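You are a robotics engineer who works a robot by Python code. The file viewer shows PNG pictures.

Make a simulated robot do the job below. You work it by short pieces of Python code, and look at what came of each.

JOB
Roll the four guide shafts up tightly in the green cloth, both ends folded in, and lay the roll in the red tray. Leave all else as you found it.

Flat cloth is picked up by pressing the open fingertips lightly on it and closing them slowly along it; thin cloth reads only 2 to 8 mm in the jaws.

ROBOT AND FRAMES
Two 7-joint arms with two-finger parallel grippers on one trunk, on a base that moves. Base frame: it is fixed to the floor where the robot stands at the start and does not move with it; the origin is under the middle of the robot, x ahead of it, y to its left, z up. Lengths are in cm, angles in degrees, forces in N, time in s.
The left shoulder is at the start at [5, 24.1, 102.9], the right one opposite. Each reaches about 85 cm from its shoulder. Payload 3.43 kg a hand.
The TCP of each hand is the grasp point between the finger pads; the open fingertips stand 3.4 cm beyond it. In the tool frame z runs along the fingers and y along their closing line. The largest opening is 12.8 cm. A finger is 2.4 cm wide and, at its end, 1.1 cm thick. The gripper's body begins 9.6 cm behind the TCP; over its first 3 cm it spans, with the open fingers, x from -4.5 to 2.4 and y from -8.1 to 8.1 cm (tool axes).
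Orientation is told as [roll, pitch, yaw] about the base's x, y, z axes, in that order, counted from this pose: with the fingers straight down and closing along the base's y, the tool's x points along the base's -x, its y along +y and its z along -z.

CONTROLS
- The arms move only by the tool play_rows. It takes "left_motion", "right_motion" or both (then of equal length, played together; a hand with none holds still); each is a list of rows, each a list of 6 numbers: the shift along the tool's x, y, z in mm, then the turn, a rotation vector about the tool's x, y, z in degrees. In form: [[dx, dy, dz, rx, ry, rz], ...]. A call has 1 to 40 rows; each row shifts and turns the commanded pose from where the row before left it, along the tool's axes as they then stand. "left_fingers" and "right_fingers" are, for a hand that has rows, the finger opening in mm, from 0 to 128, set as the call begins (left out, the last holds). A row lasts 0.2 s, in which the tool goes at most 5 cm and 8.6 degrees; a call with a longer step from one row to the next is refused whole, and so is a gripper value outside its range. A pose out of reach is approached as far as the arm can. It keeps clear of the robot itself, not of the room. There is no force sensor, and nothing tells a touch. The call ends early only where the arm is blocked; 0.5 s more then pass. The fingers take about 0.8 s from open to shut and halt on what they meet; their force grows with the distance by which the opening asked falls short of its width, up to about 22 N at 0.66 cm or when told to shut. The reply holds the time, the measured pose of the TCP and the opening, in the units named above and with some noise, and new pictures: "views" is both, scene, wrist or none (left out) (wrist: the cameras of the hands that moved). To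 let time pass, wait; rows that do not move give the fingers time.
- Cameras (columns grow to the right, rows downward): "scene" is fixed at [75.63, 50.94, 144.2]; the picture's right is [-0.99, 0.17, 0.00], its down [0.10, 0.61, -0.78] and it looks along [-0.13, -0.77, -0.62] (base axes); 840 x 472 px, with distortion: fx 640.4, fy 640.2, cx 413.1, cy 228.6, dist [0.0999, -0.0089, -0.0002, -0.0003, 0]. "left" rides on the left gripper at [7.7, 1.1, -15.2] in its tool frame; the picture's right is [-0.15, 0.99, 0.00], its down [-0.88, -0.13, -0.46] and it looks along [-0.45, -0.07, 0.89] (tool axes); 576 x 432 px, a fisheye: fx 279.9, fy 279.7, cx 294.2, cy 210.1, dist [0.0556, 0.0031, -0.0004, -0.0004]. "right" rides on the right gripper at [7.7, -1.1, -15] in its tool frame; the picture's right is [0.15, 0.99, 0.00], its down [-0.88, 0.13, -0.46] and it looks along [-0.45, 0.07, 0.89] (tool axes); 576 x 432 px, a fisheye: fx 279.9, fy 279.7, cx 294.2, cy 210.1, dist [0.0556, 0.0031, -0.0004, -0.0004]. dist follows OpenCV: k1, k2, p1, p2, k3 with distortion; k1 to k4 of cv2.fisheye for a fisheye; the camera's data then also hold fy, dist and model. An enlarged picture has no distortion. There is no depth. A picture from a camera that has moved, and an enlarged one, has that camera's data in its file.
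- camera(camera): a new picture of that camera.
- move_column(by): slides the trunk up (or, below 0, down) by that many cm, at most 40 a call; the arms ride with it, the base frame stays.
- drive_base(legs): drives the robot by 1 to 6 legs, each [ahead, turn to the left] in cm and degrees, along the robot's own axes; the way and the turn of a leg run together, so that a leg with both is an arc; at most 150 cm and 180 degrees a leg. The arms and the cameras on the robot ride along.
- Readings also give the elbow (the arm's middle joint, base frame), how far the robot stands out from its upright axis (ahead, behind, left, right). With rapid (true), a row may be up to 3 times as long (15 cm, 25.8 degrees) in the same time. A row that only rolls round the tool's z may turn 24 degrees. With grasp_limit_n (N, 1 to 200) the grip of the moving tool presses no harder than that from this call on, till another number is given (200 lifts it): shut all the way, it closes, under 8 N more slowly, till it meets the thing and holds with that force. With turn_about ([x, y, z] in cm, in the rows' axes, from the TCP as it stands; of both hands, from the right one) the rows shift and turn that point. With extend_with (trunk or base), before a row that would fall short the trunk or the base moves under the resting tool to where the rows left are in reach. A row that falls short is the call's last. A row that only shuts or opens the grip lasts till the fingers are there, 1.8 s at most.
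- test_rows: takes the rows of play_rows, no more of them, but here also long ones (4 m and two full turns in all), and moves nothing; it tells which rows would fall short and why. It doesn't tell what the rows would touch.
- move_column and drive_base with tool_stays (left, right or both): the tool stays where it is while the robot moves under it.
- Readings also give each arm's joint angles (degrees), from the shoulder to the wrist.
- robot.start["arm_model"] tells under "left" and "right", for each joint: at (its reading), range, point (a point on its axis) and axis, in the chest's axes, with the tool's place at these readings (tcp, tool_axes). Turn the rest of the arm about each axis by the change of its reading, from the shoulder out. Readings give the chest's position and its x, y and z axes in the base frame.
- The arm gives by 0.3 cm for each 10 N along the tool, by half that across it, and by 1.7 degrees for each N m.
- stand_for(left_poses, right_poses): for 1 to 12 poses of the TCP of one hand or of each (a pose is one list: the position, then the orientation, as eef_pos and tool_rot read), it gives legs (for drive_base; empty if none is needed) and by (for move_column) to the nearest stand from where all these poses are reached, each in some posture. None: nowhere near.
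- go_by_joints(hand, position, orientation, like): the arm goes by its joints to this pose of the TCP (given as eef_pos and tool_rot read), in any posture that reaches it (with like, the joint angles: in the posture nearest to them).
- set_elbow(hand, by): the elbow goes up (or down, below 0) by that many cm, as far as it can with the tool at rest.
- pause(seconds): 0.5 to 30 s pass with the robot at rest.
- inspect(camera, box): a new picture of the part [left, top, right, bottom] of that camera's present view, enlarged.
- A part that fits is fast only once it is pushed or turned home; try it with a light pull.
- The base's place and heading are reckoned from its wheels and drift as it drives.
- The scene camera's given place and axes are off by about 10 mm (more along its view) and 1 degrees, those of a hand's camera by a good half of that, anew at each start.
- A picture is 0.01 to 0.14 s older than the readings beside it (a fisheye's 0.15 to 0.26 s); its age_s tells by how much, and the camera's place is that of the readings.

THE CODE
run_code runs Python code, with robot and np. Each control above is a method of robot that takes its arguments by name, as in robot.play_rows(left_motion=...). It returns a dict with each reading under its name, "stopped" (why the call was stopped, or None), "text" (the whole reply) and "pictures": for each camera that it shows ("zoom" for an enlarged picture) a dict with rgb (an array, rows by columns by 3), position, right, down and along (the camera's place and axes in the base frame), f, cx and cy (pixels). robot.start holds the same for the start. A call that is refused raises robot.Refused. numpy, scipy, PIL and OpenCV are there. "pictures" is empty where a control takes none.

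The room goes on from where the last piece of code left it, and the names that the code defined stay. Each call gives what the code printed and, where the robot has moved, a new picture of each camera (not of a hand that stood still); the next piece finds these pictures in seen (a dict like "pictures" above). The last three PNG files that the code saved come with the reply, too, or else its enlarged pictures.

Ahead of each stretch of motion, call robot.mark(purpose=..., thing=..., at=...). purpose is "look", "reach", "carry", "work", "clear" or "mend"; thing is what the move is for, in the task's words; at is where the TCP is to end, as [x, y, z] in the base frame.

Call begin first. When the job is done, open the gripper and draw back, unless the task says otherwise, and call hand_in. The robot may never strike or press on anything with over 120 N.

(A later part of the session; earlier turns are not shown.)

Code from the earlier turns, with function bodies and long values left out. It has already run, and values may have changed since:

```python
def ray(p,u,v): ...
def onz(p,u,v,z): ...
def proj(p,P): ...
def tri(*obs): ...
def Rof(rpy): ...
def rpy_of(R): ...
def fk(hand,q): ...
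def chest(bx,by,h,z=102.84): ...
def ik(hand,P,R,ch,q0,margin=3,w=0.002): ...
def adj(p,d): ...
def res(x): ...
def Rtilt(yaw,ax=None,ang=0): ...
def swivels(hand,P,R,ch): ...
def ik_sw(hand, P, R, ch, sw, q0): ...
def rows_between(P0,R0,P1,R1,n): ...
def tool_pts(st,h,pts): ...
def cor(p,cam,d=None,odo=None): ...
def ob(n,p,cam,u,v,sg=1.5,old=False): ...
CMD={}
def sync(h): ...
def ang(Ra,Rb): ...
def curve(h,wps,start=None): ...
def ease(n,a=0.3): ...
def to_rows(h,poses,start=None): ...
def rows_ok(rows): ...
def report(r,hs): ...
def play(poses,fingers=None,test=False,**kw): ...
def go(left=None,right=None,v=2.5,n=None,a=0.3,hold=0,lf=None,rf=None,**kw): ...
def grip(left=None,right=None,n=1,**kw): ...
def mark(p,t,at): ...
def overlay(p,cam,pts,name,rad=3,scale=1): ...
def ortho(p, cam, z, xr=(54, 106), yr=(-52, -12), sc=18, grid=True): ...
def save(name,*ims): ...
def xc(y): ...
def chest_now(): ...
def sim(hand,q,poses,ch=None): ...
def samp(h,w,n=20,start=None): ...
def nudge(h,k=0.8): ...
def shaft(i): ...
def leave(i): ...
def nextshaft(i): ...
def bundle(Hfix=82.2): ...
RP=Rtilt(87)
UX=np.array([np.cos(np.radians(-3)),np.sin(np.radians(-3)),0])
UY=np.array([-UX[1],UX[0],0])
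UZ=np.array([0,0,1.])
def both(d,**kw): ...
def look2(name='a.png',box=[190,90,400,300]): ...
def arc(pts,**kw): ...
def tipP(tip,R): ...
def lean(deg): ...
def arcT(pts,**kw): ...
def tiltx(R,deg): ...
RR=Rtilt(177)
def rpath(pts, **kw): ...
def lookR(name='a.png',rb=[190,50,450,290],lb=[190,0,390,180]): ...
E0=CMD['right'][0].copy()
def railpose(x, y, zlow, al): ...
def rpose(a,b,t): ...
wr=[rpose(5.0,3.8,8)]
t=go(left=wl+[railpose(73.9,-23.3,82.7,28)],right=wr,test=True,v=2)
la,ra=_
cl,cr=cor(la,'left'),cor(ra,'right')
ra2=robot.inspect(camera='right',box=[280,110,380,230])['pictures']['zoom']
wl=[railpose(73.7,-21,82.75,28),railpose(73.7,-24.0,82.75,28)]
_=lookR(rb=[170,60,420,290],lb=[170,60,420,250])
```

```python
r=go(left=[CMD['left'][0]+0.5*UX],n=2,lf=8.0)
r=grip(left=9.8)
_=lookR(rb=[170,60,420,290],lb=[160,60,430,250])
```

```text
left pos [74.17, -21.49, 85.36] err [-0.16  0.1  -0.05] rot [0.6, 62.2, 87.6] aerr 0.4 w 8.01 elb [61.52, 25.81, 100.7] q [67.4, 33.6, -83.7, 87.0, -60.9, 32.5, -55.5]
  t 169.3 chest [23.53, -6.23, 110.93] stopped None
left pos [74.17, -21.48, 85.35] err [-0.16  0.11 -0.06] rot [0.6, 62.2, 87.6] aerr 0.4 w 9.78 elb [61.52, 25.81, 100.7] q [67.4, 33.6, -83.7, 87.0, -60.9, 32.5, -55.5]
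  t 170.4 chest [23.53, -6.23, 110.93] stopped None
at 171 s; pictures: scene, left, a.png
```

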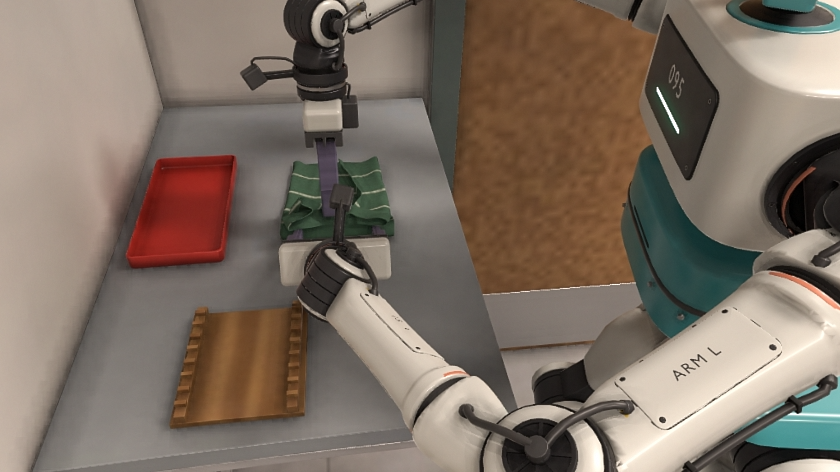

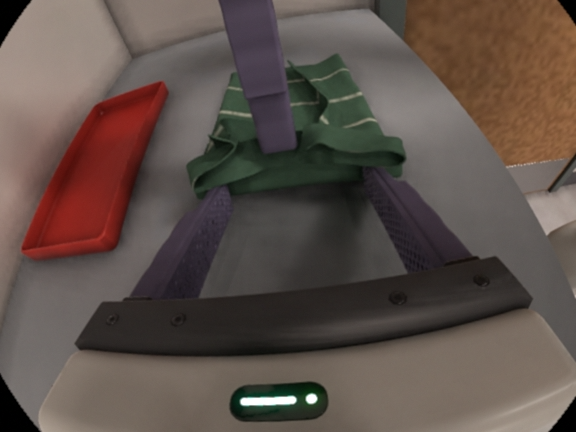

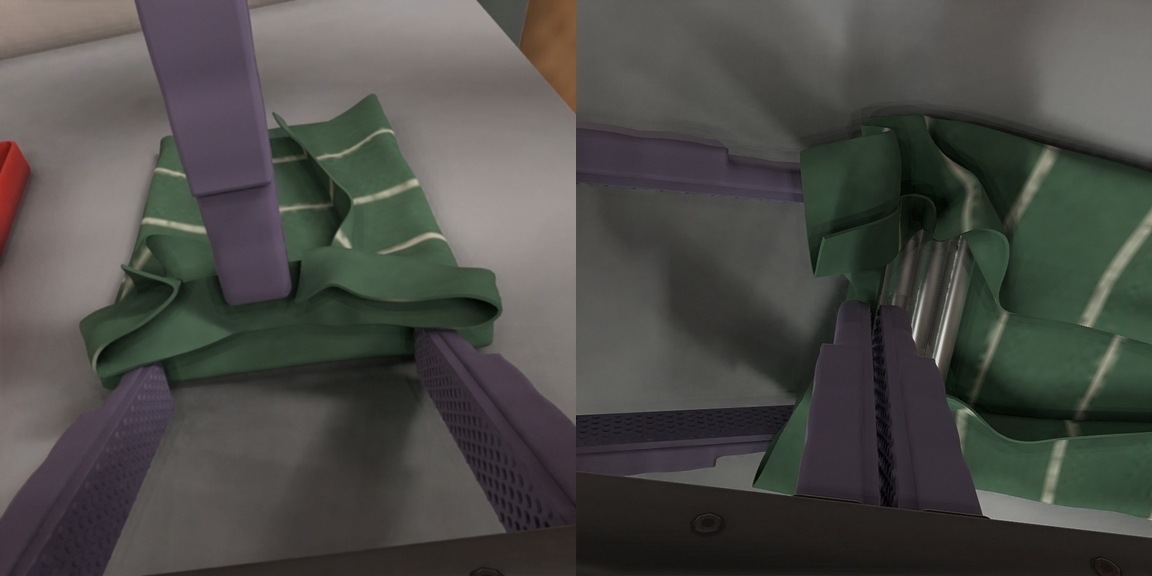

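```python
wl=[railpose(74.2,-24.3,84.0,28),railpose(74.1,-25.6,85.0,28),railpose(74.05,-26.8,85.2,28)]; wr=[rpose(5.9,3.9,11),rpose(7.2,3.7,16)]
mark('work','green cloth',wr[-1][0])
r=go(left=wl,right=wr,n=9)
_=lookR(rb=[170,60,420,290],lb=[160,60,430,250])
```

```text
left pos [74.01, -24.3, 88.02] err [-0.17  0.06  0.16] rot [0.7, 62.2, 87.6] aerr 0.4 w 9.78 elb [63.03, 23.65, 102.72] q [72.6, 30.1, -86.7, 86.3, -61.2, 31.0, -50.2]
right pos [74.55, -29.97, 89.15] err [ 0.06  0.16 -0.02] rot [-15.7, 0.0, 177.3] aerr 0.4 w 0.26 elb [47.71, -49.89, 114.35] q [98.4, 28.4, -102.5, 73.1, -66.9, 75.7, 30.8]
  t 172.6 chest [23.53, -6.23, 110.96] stopped None
at 173 s; pictures: scene, right, left, a.png
```

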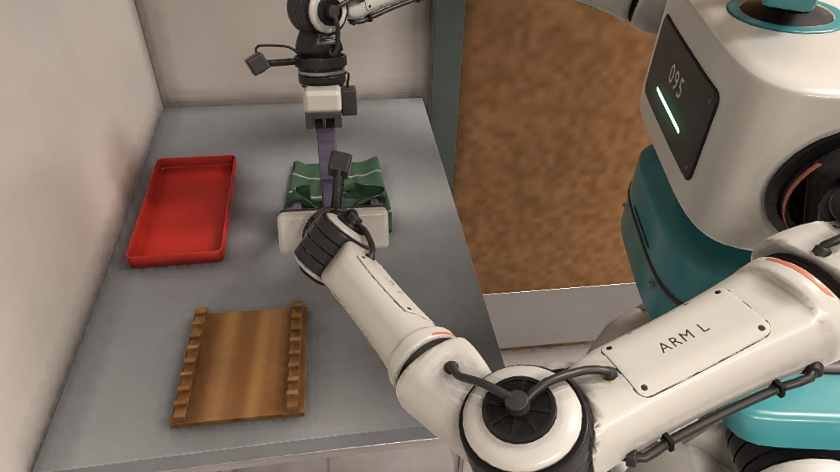

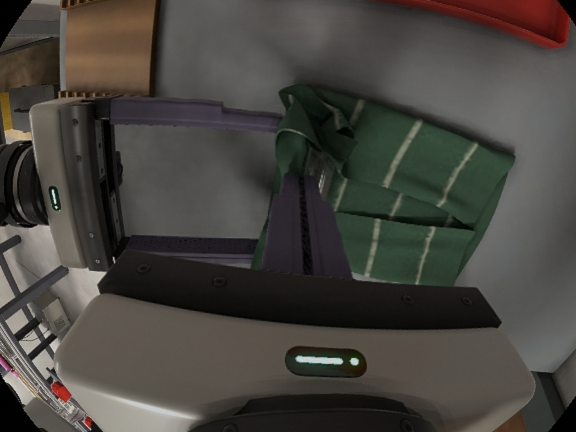

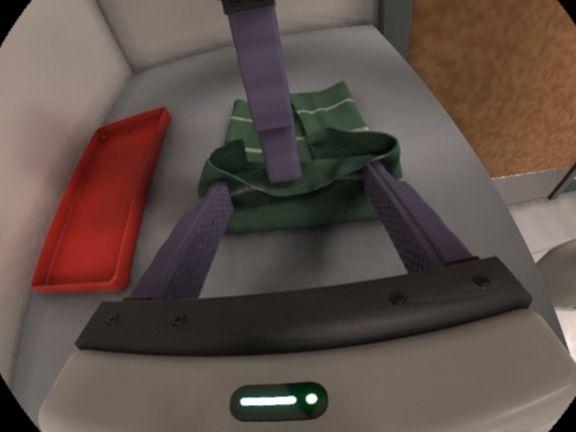

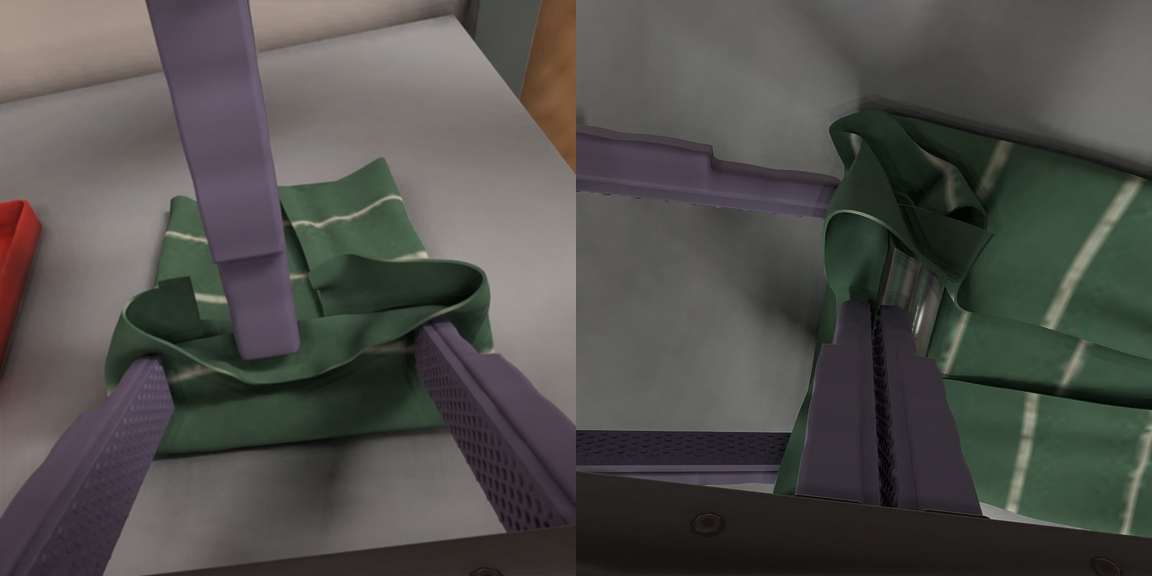

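```python
la,ra=_; cl,cr=cor(la,'left'),cor(ra,'right')
print('wall foot',onz(cl,175,456,82.6),onz(cl,435,426,82.6))
ra2=robot.inspect(camera='right',box=[270,100,380,230])['pictures']['zoom']
save('b.png',ortho(ra,'right',83.0,(64,84),(-42,-22),30),ra2['rgb'])
print(overlay(ra2,'right',[[x,y,z] for x in (76,74) for y,z in [(-28.6,82.8),(-29.8,82.8),(-31,82.8)]],'c.png'))
```

```text
wall foot [ 79.71 -26.72  82.6 ] [ 68.33 -25.95  82.6 ]
[[185.72 277.59]
 [243.48 288.06]
 [302.39 298.75]
 [174.02 370.33]
 [229.59 381.31]
 [286.22 392.5 ]]
at 173 s; pictures: b.png, c.png
```

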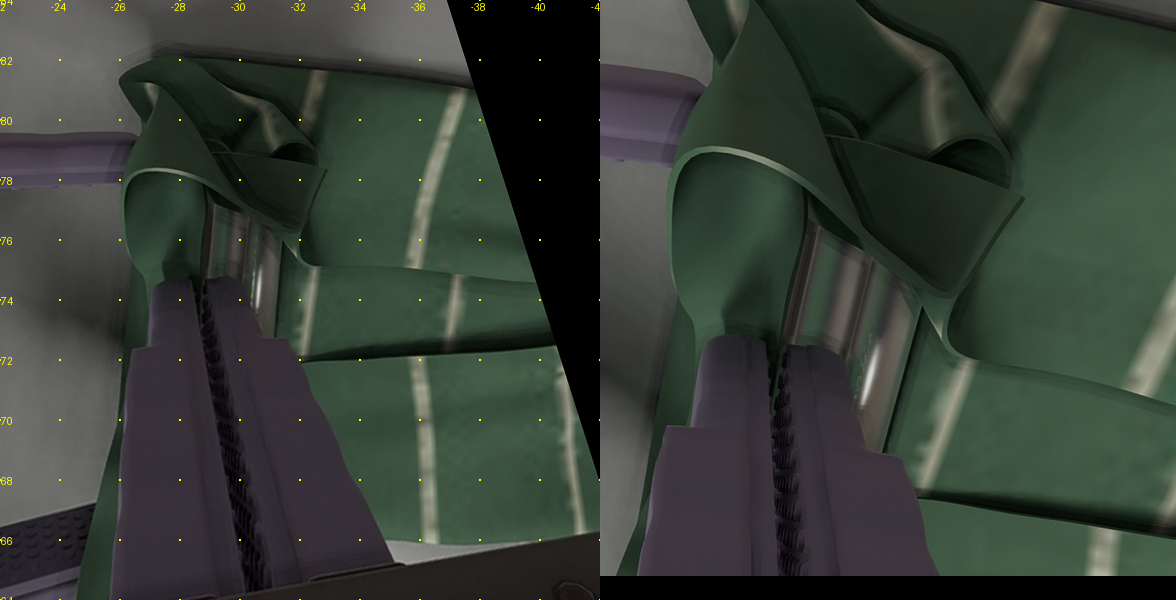

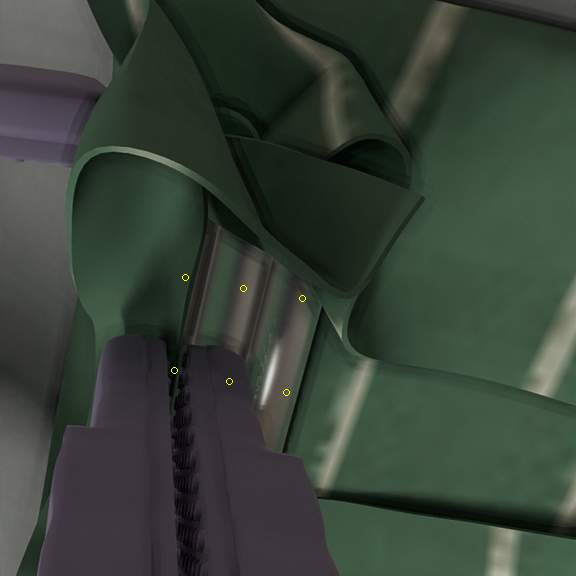

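```python
wl=[railpose(74.0,-28.8,85.2,28),railpose(73.9,-31.0,84.7,28)]; wr=[rpose(9.0,3.3,24),rpose(10.5,2.5,32)]
mark('work','green cloth',wr[-1][0])
t=go(left=wl,right=wr,n=9,test=True)
if 'every row' in t['text']:
    r=go(left=wl,right=wr,n=9)
    _=lookR(rb=[170,60,420,290],lb=[160,60,430,270])
```

```text
every row is in reach
left pos [73.9, -28.54, 87.42] err [-0.13  0.02  0.06] rot [0.6, 62.2, 87.5] aerr 0.3 w 9.78 elb [63.6, 19.88, 102.7] q [73.0, 23.0, -87.7, 80.5, -62.6, 29.6, -48.5]
right pos [74.22, -34.27, 87.61] err [-0.05  0.01  0.03] rot [-31.7, 0.1, 177.1] aerr 0.3 w 0.26 elb [44.23, -53.48, 110.41] q [89.7, 37.4, -95.8, 67.3, -57.0, 74.9, 14.0]
  t 175.0 chest [23.53, -6.23, 110.96] stopped None
at 175 s; pictures: scene, right, left, a.png
```

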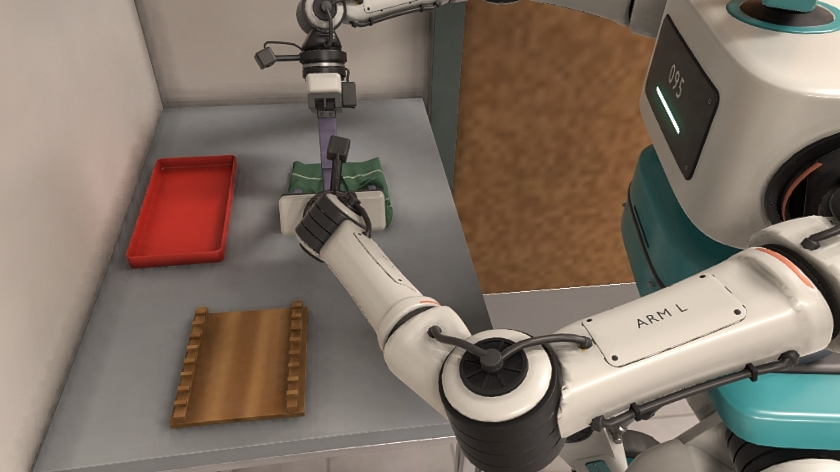

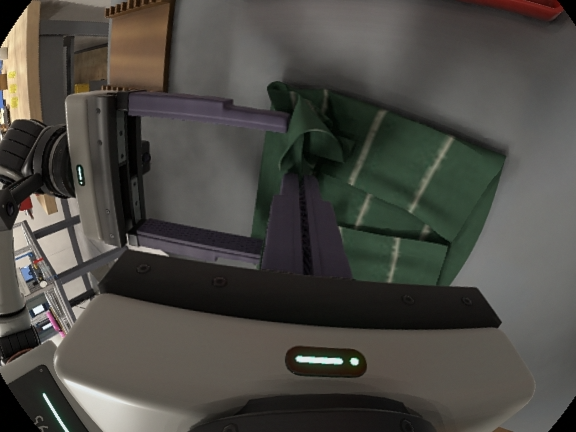

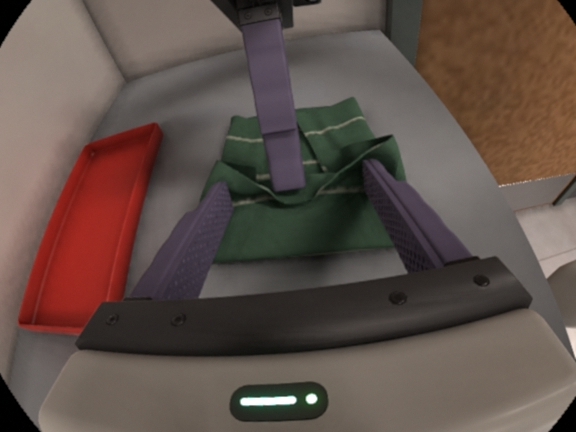

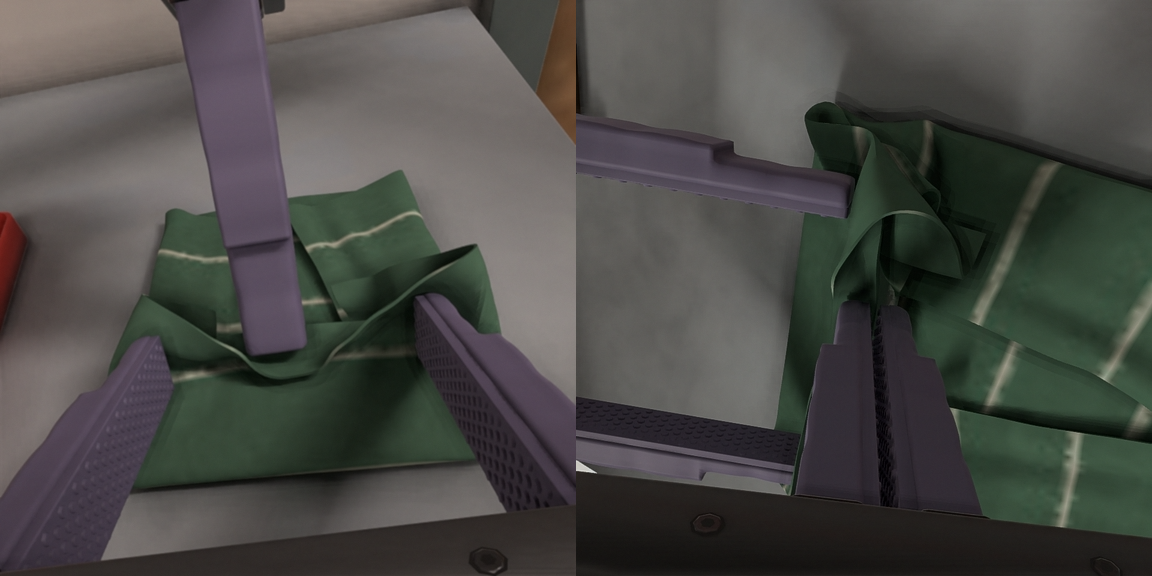

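```python
mark('clear','green cloth',rpose(15,5.5,28)[0])
r=go(left=[railpose(73.9,-31.4,84.3,28)],right=[rpose(11.3,2.9,32)],n=3,rf=1.6)
r=go(right=[rpose(13,4.5,31),rpose(16,6.5,25)],n=5)
_=lookR(rb=[130,60,400,290],lb=[160,60,430,270])
```

```text
left pos [73.9, -28.96, 86.89] err [-0.13  0.   -0.07] rot [0.6, 62.2, 87.6] aerr 0.4 w 9.78 elb [63.59, 19.38, 102.0] q [72.5, 22.0, -87.5, 79.3, -62.6, 29.5, -49.1]
right pos [74.39, -34.99, 88.13] err [0.16 0.09 0.15] rot [-31.7, 0.1, 177.1] aerr 0.3 w 1.68 elb [44.43, -53.4, 110.62] q [90.0, 37.6, -95.5, 66.3, -56.8, 76.0, 13.2]
  t 176.1 chest [23.53, -6.23, 110.95] stopped None
right pos [73.98, -39.23, 91.75] err [-0.02  0.18 -0.03] rot [-25.0, -0.1, 177.1] aerr 0.1 w 1.68 elb [43.76, -53.87, 113.66] q [97.5, 38.3, -99.5, 64.3, -58.2, 82.1, 13.2]
  t 177.7 chest [23.66, -6.18, 110.77] stopped None
at 178 s; pictures: scene, right, left, a.png
```

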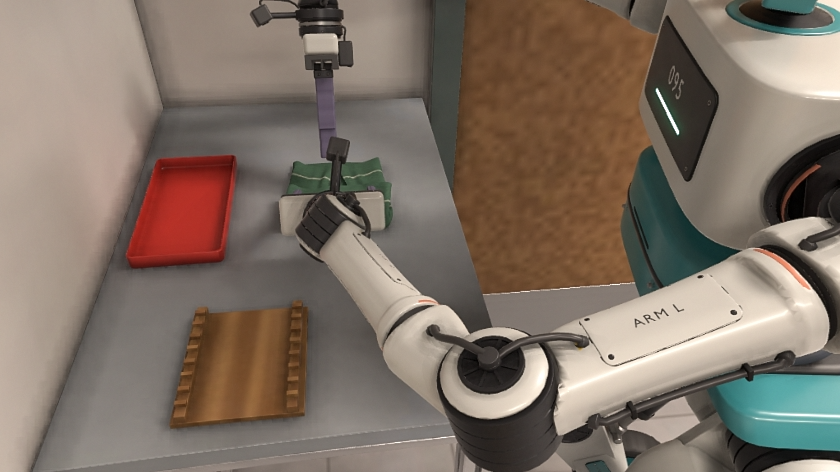

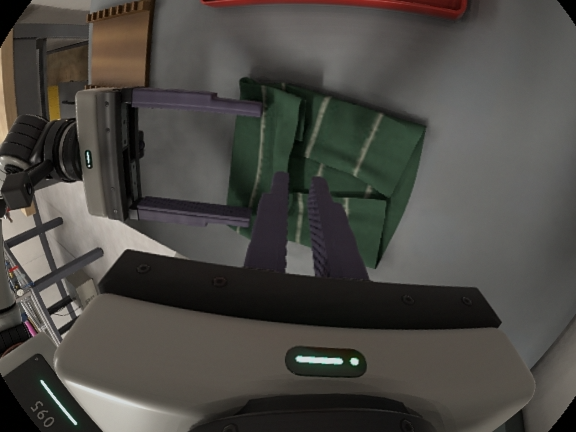

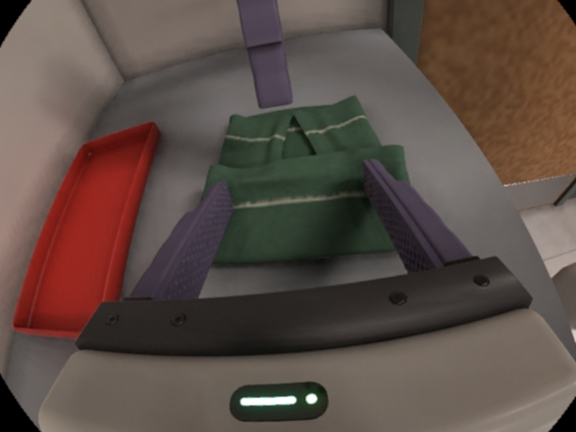

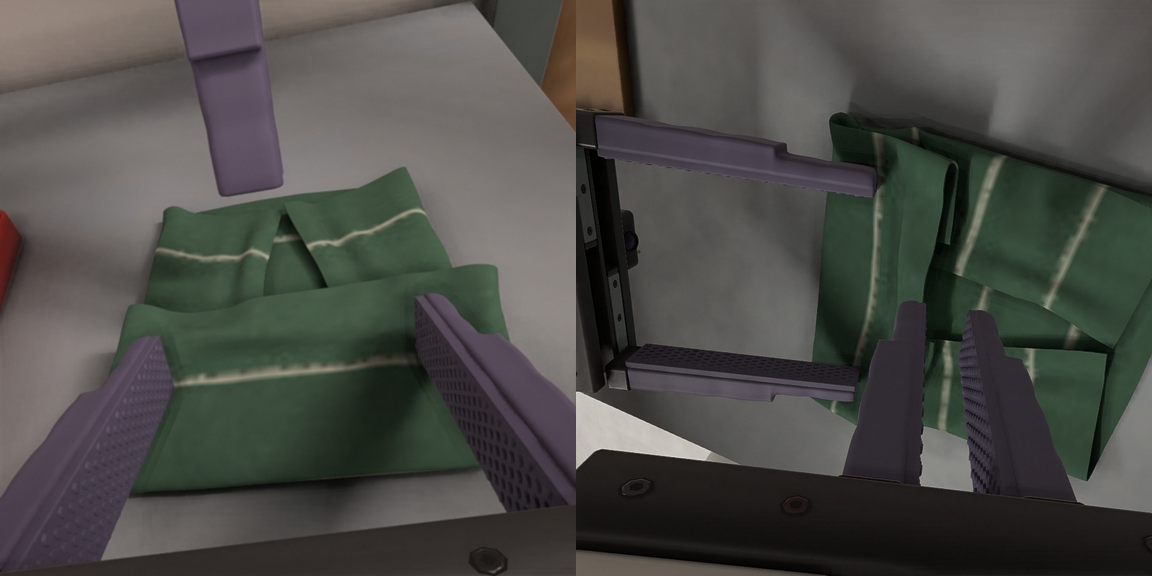

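```python
la,ra=_; cl,cr=cor(la,'left'),cor(ra,'right')
print('rear foot',onz(cl,150,490,82.7),onz(cl,470,468,82.7))
print('rear silhouette R',onz(cr,248,200,83),onz(cr,238,350,83))
print('far corner',tri((cl,130,306),(cr,378,163)))
ra2=robot.inspect(camera='right',box=[215,65,345,255])['pictures']['zoom']
save('b.png',ortho(seen['right'],'right',83.6,(62,86),(-48,-22),26),ra2['rgb'])
save('c.png',ortho(seen['left'],'left',83.6,(62,86),(-48,-22),26))
```

```text
rear foot [ 80.18 -28.4   82.7 ] [ 67.86 -27.07  82.7 ]
rear silhouette R [ 77.57 -27.73  83.  ] [ 68.28 -27.12  83.  ]
far corner (array([ 80.51, -36.19,  85.36]), [0.05, 0.05])
at 178 s; pictures: b.png, c.png
```

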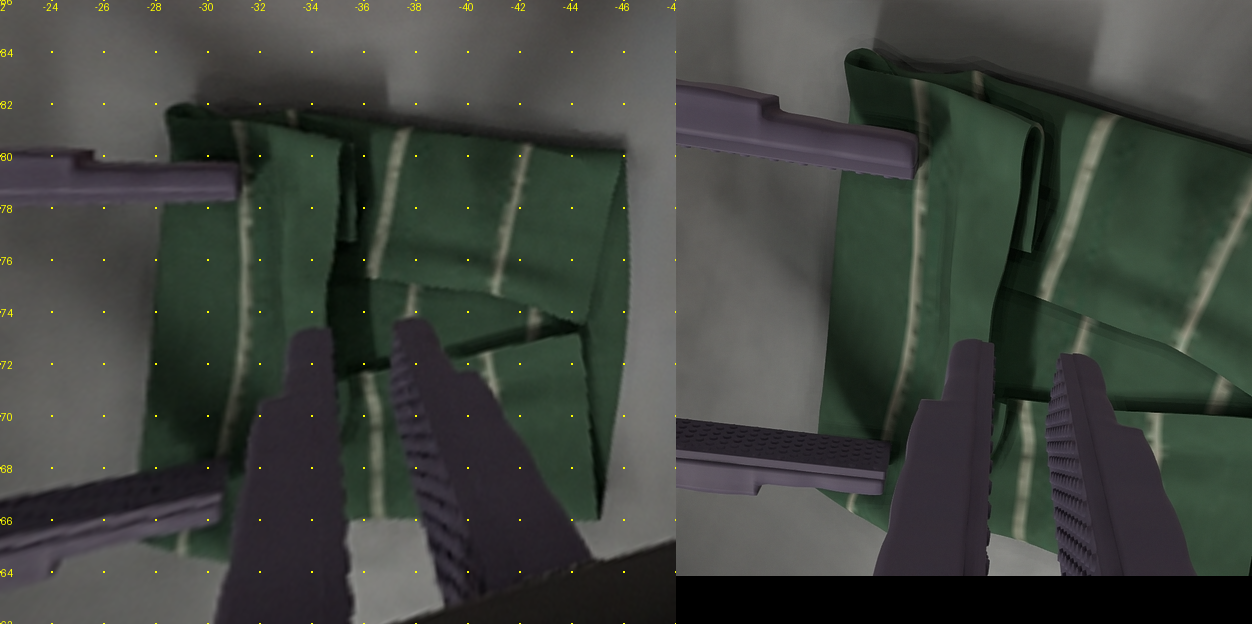

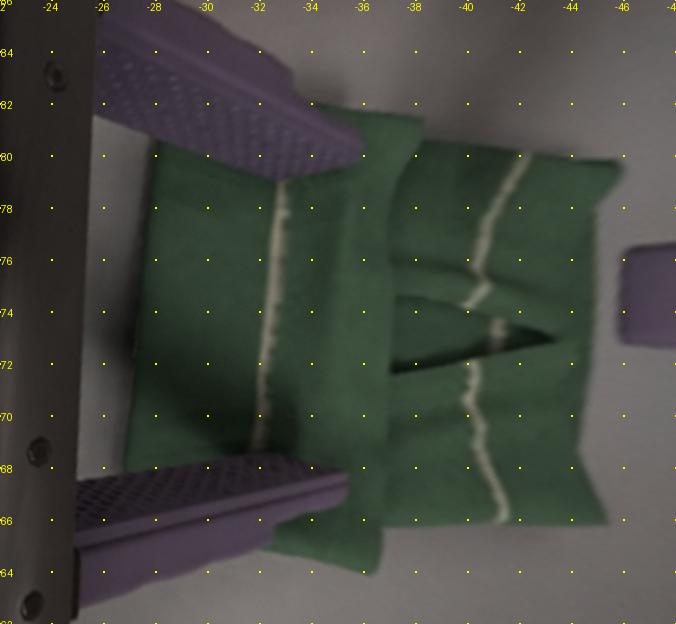

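```python
YAW=-4.3
UX=np.array([np.cos(np.radians(YAW)),np.sin(np.radians(YAW)),0]); UY=np.array([-UX[1],UX[0],0])
RR=Rtilt(180+YAW); RP=Rtilt(90+YAW)
nudge('right',0.5)
C=np.array([73.9,-30.3,0])
wl=[railpose(74.0,-29.5,85.0,28),railpose(74.2,-25.0,84.6,28)]
wr=[(tipP([73.9,-34,88.3],tiltx(RR,12)),tiltx(RR,12)),(C+[0,-0.1,3.4+86.2],RR)]
mark('reach','guide shafts in the green cloth',C+[0,0,85.95])
t=go(left=wl,right=wr+[C+[0,0,85.95]],n=12,test=True)
if 'every row' in t['text']:
    r=go(left=wl,right=wr,n=8,rf=7.0)
    _=lookR(rb=[170,60,420,290],lb=[160,40,430,250])
```

```text
every row is in reach
left pos [74.29, -22.46, 87.19] err [-0.09  0.11 -0.07] rot [0.6, 62.2, 86.1] aerr 0.4 w 9.78 elb [62.54, 24.98, 101.64] q [70.1, 32.2, -83.6, 85.9, -59.6, 34.7, -54.9]
right pos [74.01, -30.39, 89.59] err [ 0.11  0.01 -0.01] rot [-0.1, -0.1, 175.6] aerr 0.2 w 7.06 elb [49.02, -46.73, 117.47] q [104.2, 21.4, -108.6, 74.5, -73.5, 81.1, 41.0]
  t 179.6 chest [23.66, -6.18, 110.77] stopped None
at 180 s; pictures: scene, right, left, a.png
```

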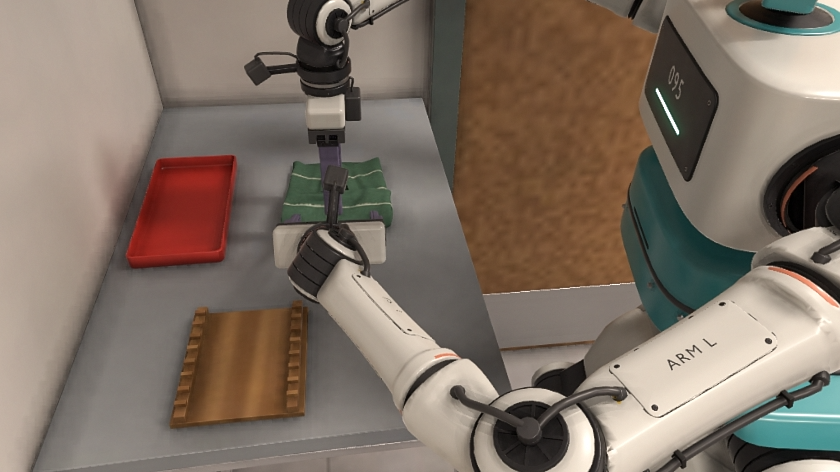

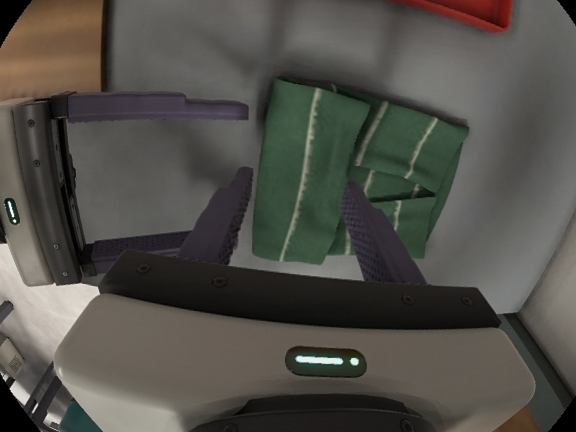

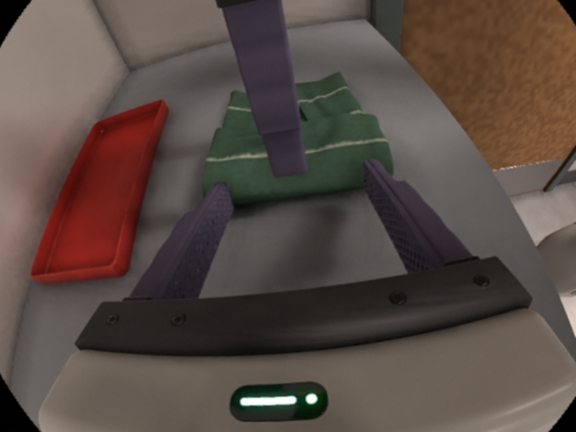

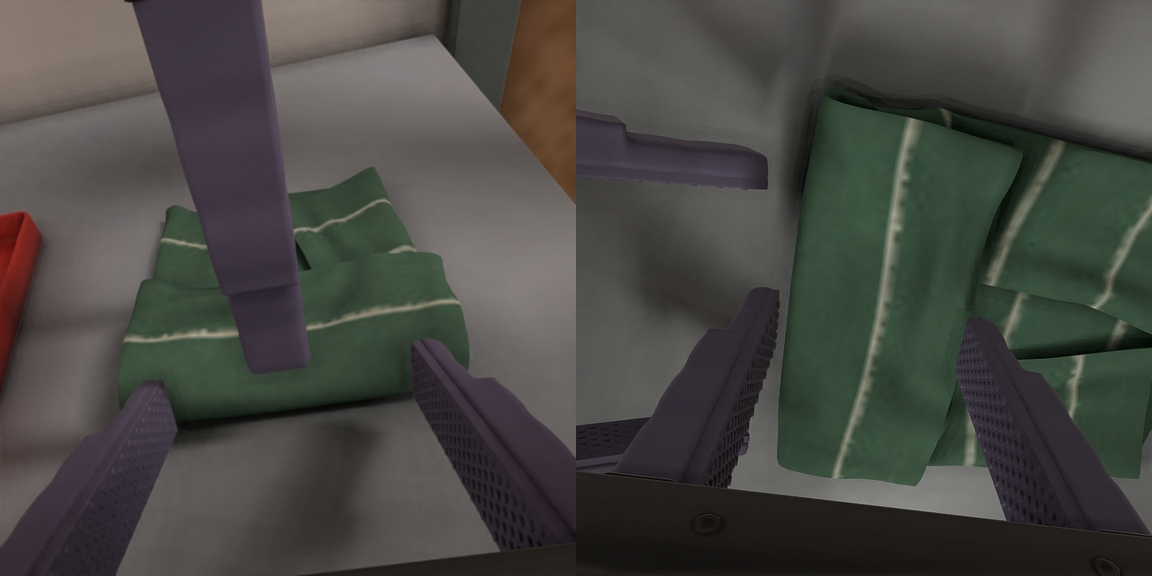

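```python
la,ra=_; cl,cr=cor(la,'left'),cor(ra,'right')
print('stripe far',tri((cl,125,341),(cr,337,119)),'near',tri((cl,459,302),(cr,259,477)))
print('far corner',tri((cl,143,280),(cr,446,152)),'near corner',tri((cl,441,256),(cr,341,485)))
print('rear foot',onz(cl,190,419,82.7),onz(cl,400,396,82.7))
print('rear sil',onz(cr,222,230,83.5),onz(cr,205,400,83.5))
for z in (83,84,85): print('edge mid',z,onz(cr,400,280,z),onz(cl,325,259,z))
```

```text
stripe far (array([ 81.47, -31.3 ,  85.11]), [0.06, 0.06]) near (array([ 65.7 , -29.53,  84.76]), [0.12, 0.12])
far corner (array([ 80.64, -35.21,  85.49]), [0.17, 0.17]) near corner (array([ 65.16, -33.58,  84.31]), [0.13, 0.13])
rear foot [ 79.01 -27.68  82.7 ] [ 69.09 -26.53  82.7 ]
rear sil [ 77.06 -27.29  83.5 ] [ 69.13 -26.73  83.5 ]
edge mid 83 [ 75.42 -34.95  83.  ] [ 70.55 -37.27  83.  ]
edge mid 84 [ 75.71 -34.7   84.  ] [ 70.73 -35.9   84.  ]
edge mid 85 [ 76.   -34.46  85.  ] [ 70.91 -34.52  85.  ]
at 180 s; pictures: none, as the robot has not moved
```

```python
C=np.array([73.9,-30.0,0])
wl=[railpose(74.1,-27.0,84.5,28),railpose(74.0,-28.8,84.05,28),railpose(73.9,-30.3,83.95,28)]
mark('work','green cloth',wl[-1][0])
t=go(left=wl,right=[C+[0,0,89.3],C+[0,0,86.0]],n=10,test=True)
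if 'every row' in t['text']:
    r=go(left=wl,n=7)
    r=go(right=[C+[0,0.2,88.2],C+[0,0,86.0]],n=7)
    _=lookR(rb=[170,60,420,290],lb=[160,40,430,280])
```

```text
every row is in reach
left pos [74.12, -27.81, 86.53] err [ 0.04  0.06 -0.08] rot [0.6, 62.2, 86.1] aerr 0.4 w 9.78 elb [63.65, 19.89, 101.1] q [70.8, 23.2, -85.1, 79.1, -61.7, 32.5, -52.5]
  t 181.3 chest [23.66, -6.18, 110.77] stopped None
right pos [73.96, -29.86, 86.06] err [0.06 0.14 0.06] rot [-0.2, -0.1, 175.6] aerr 0.2 w 7.05 elb [49.49, -46.62, 115.5] q [100.8, 20.9, -109.8, 74.9, -75.7, 77.5, 42.1]
  t 183.2 chest [23.66, -6.18, 110.77] stopped None
at 183 s; pictures: scene, right, left, a.png
```

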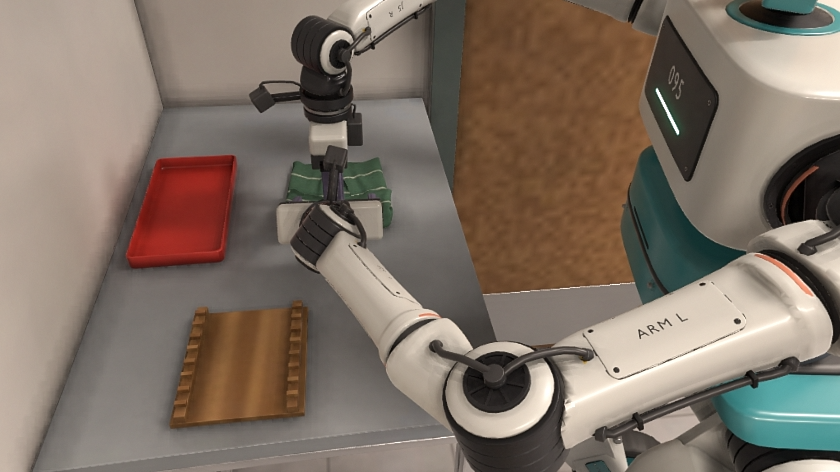

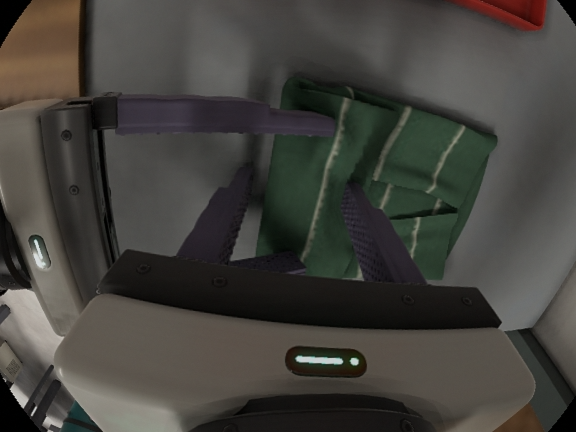

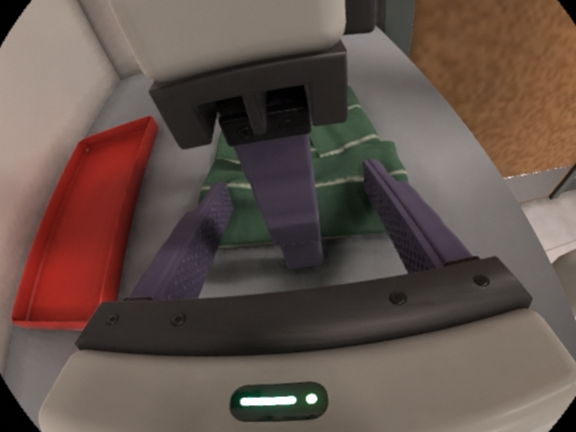

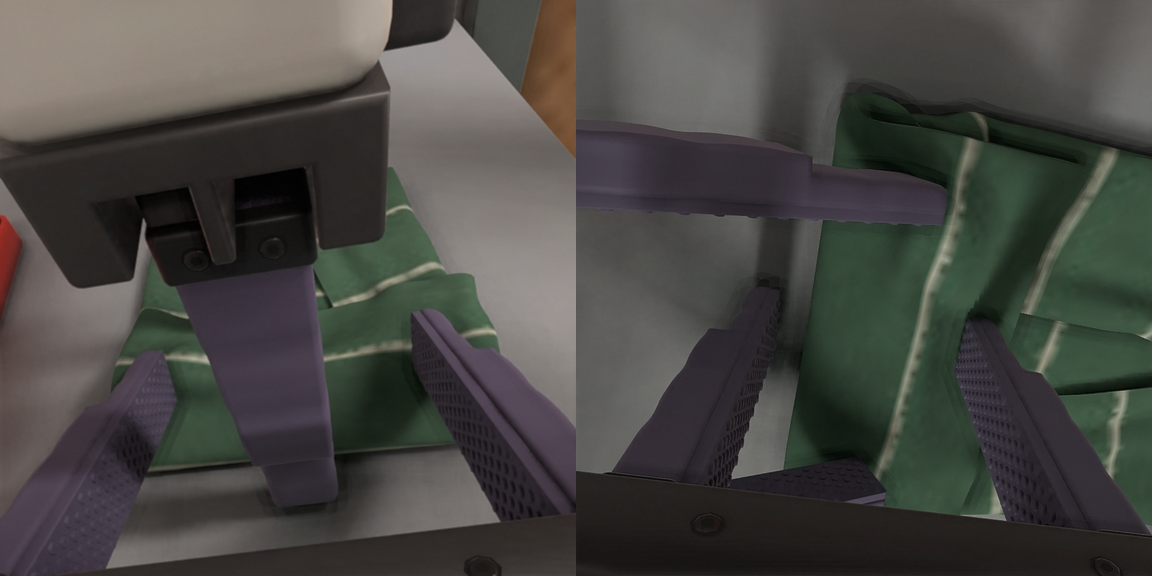

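```python
C=np.array([73.9,-30.25,0])
mark('work','guide shafts in the green cloth',C+[0,0,85.85])
r=go(right=[C+[0,0,85.85]],n=3,rf=4.9,grasp_limit_n=10)
r=go(left=[railpose(74.0,-29.3,84.9,28),railpose(74.2,-26.2,85.0,28)],n=5)
_=lookR(rb=[170,60,420,290],lb=[160,40,430,280])
```

```text
right pos [73.85, -30.07, 85.92] err [-0.05  0.18  0.07] rot [-0.1, 0.0, 175.5] aerr 0.2 w 4.98 elb [49.68, -46.51, 115.65] q [100.7, 21.2, -109.9, 75.1, -75.9, 77.3, 42.1]
  t 185.2 chest [23.64, -6.17, 110.77] stopped None
left pos [74.34, -23.84, 87.59] err [-0.04 -0.07 -0.07] rot [0.6, 62.2, 86.2] aerr 0.3 w 9.78 elb [62.45, 24.11, 101.72] q [70.6, 30.2, -83.5, 84.7, -60.7, 34.6, -53.3]
  t 186.9 chest [23.64, -6.16, 110.77] stopped None
at 187 s; pictures: scene, right, left, a.png
```

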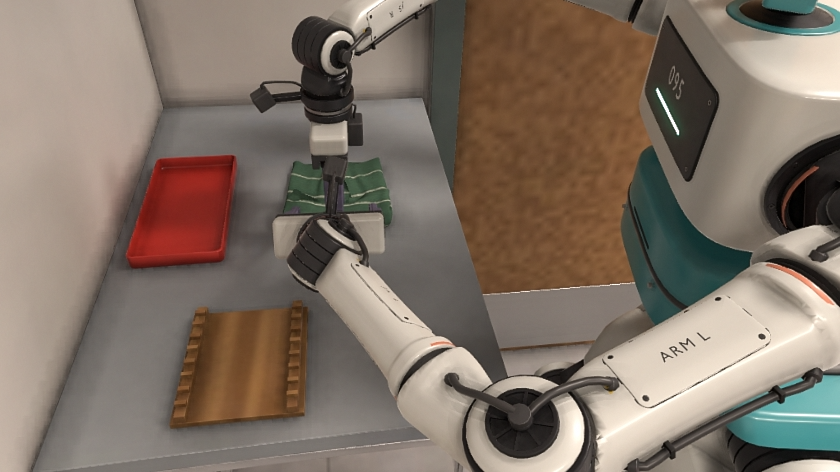

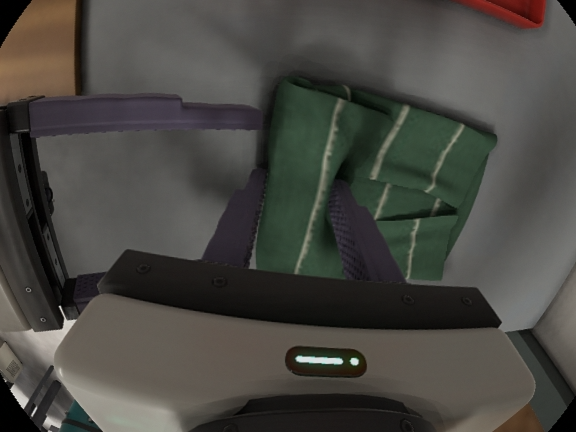

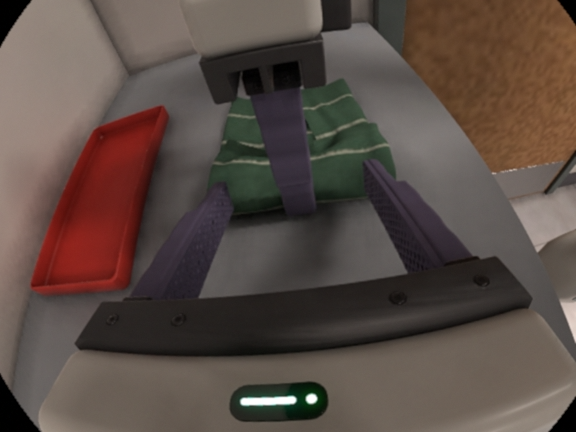

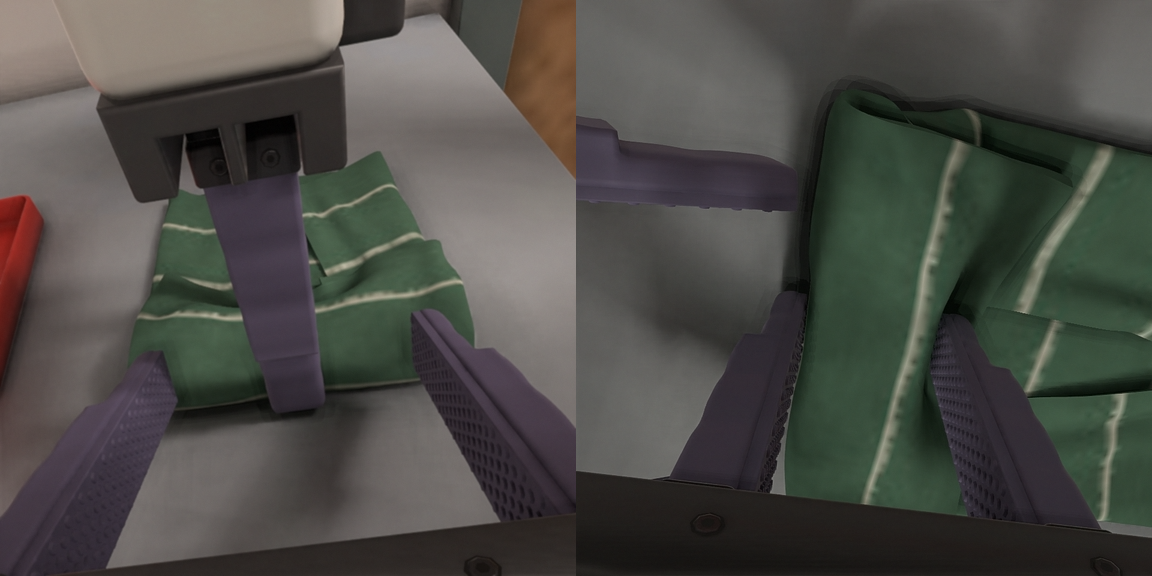

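```python
r=grip(right=4.1,n=3,grasp_limit_n=200)
if r['right_width']>4.5:
    r=go(right=[CMD['right'][0]-0.15*UZ],n=2,hold=1)
_=lookR(rb=[170,60,420,290],lb=[160,40,430,280])
```

```text
right pos [74.03, -30.15, 85.99] err [0.13 0.1  0.14] rot [-0.1, 0.0, 175.5] aerr 0.2 w 4.9 elb [49.68, -46.51, 115.65] q [100.8, 21.3, -109.9, 75.2, -76.0, 77.3, 42.1]
  t 188.1 chest [23.64, -6.17, 110.77] stopped None
right pos [74.03, -30.15, 85.98] err [0.13 0.1  0.28] rot [-0.1, 0.0, 175.5] aerr 0.2 w 4.9 elb [49.68, -46.51, 115.65] q [100.7, 21.2, -109.9, 75.1, -76.0, 77.3, 42.1]
  t 188.8 chest [23.63, -6.16, 110.77] stopped None
at 190 s; pictures: scene, a.png
```

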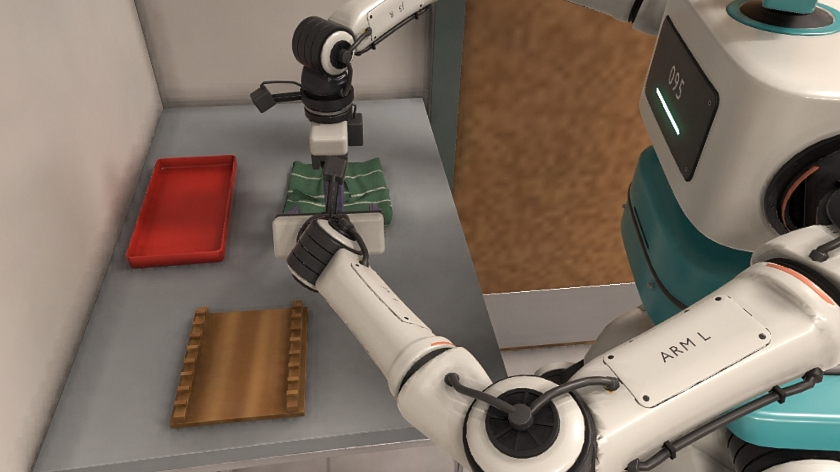

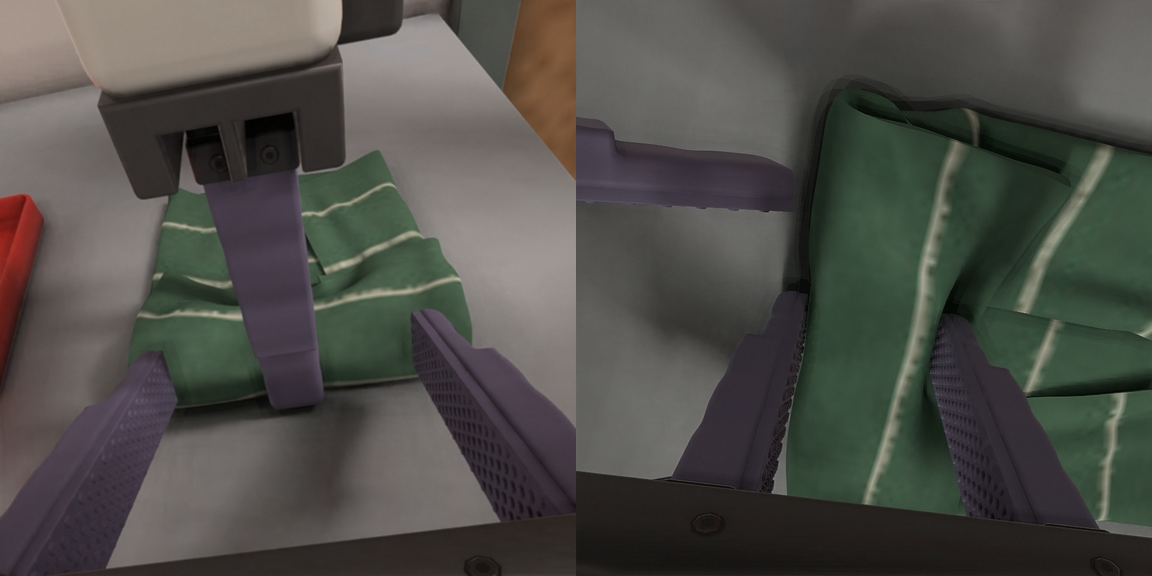

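```python
r=go(right=[C+[0,0,86.75]],n=4,rf=2.3,hold=1)
_=lookR(rb=[170,60,420,290],lb=[160,40,430,280])
```

```text
right pos [73.86, -30.18, 86.81] err [-0.04  0.07  0.06] rot [0.0, 0.3, 175.7] aerr 0.3 w 2.09 elb [49.23, -46.72, 116.1] q [101.5, 21.4, -109.5, 75.3, -75.7, 78.1, 41.9]
  t 195.1 chest [23.64, -6.17, 110.77] stopped None
at 195 s; pictures: scene, right, a.png
```

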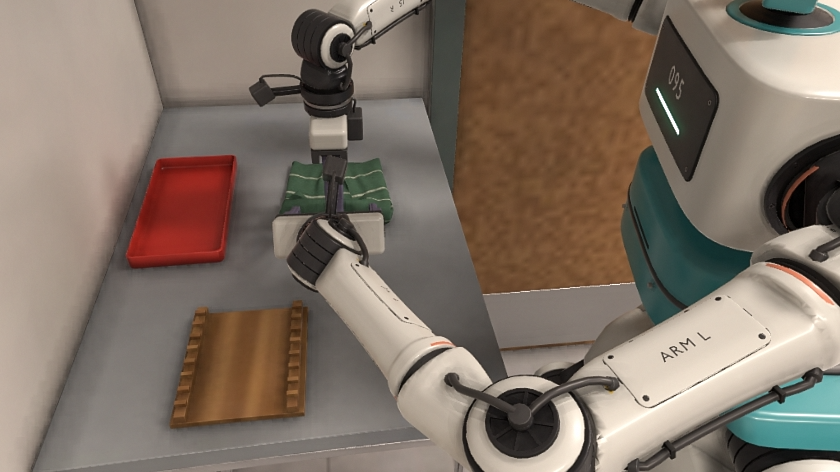

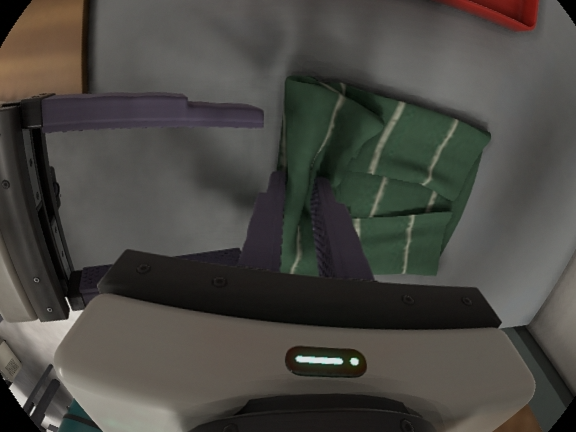

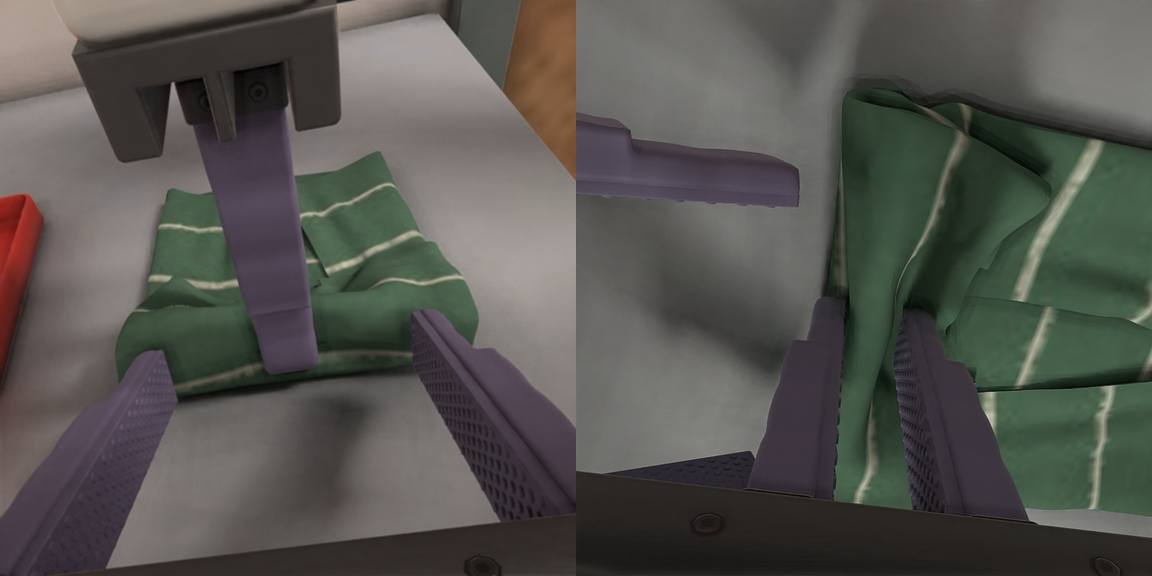

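```python
la=robot.inspect(camera='left',box=[195,115,415,235])['pictures']['zoom']
ra=robot.inspect(camera='right',box=[250,65,410,285])['pictures']['zoom']
save('a.png',la['rgb'],ra['rgb'])
cl,cr=cor(_[0],'left'),cor(_[1],'right')
print('rear foot',onz(cl,195,394,82.5),onz(cl,405,377,82.5))
print('rear sil R',onz(cr,252,260,82.8),onz(cr,263,150,82.8))
print('stripe4 rear',tri((cl,215,378),(cr,260,225)))
save('b.png',ortho(seen['right'],'right',83.2,(62,86),(-42,-24),36))
```

```text
rear foot [ 78.82 -28.95  82.5 ] [ 68.87 -27.47  82.5 ]
rear sil R [ 76.32 -28.46  82.8 ] [ 80.16 -28.63  82.8 ]
stripe4 rear (array([ 77.66, -28.75,  83.53]), [0.13, 0.13])
at 195 s; pictures: a.png, b.png
```

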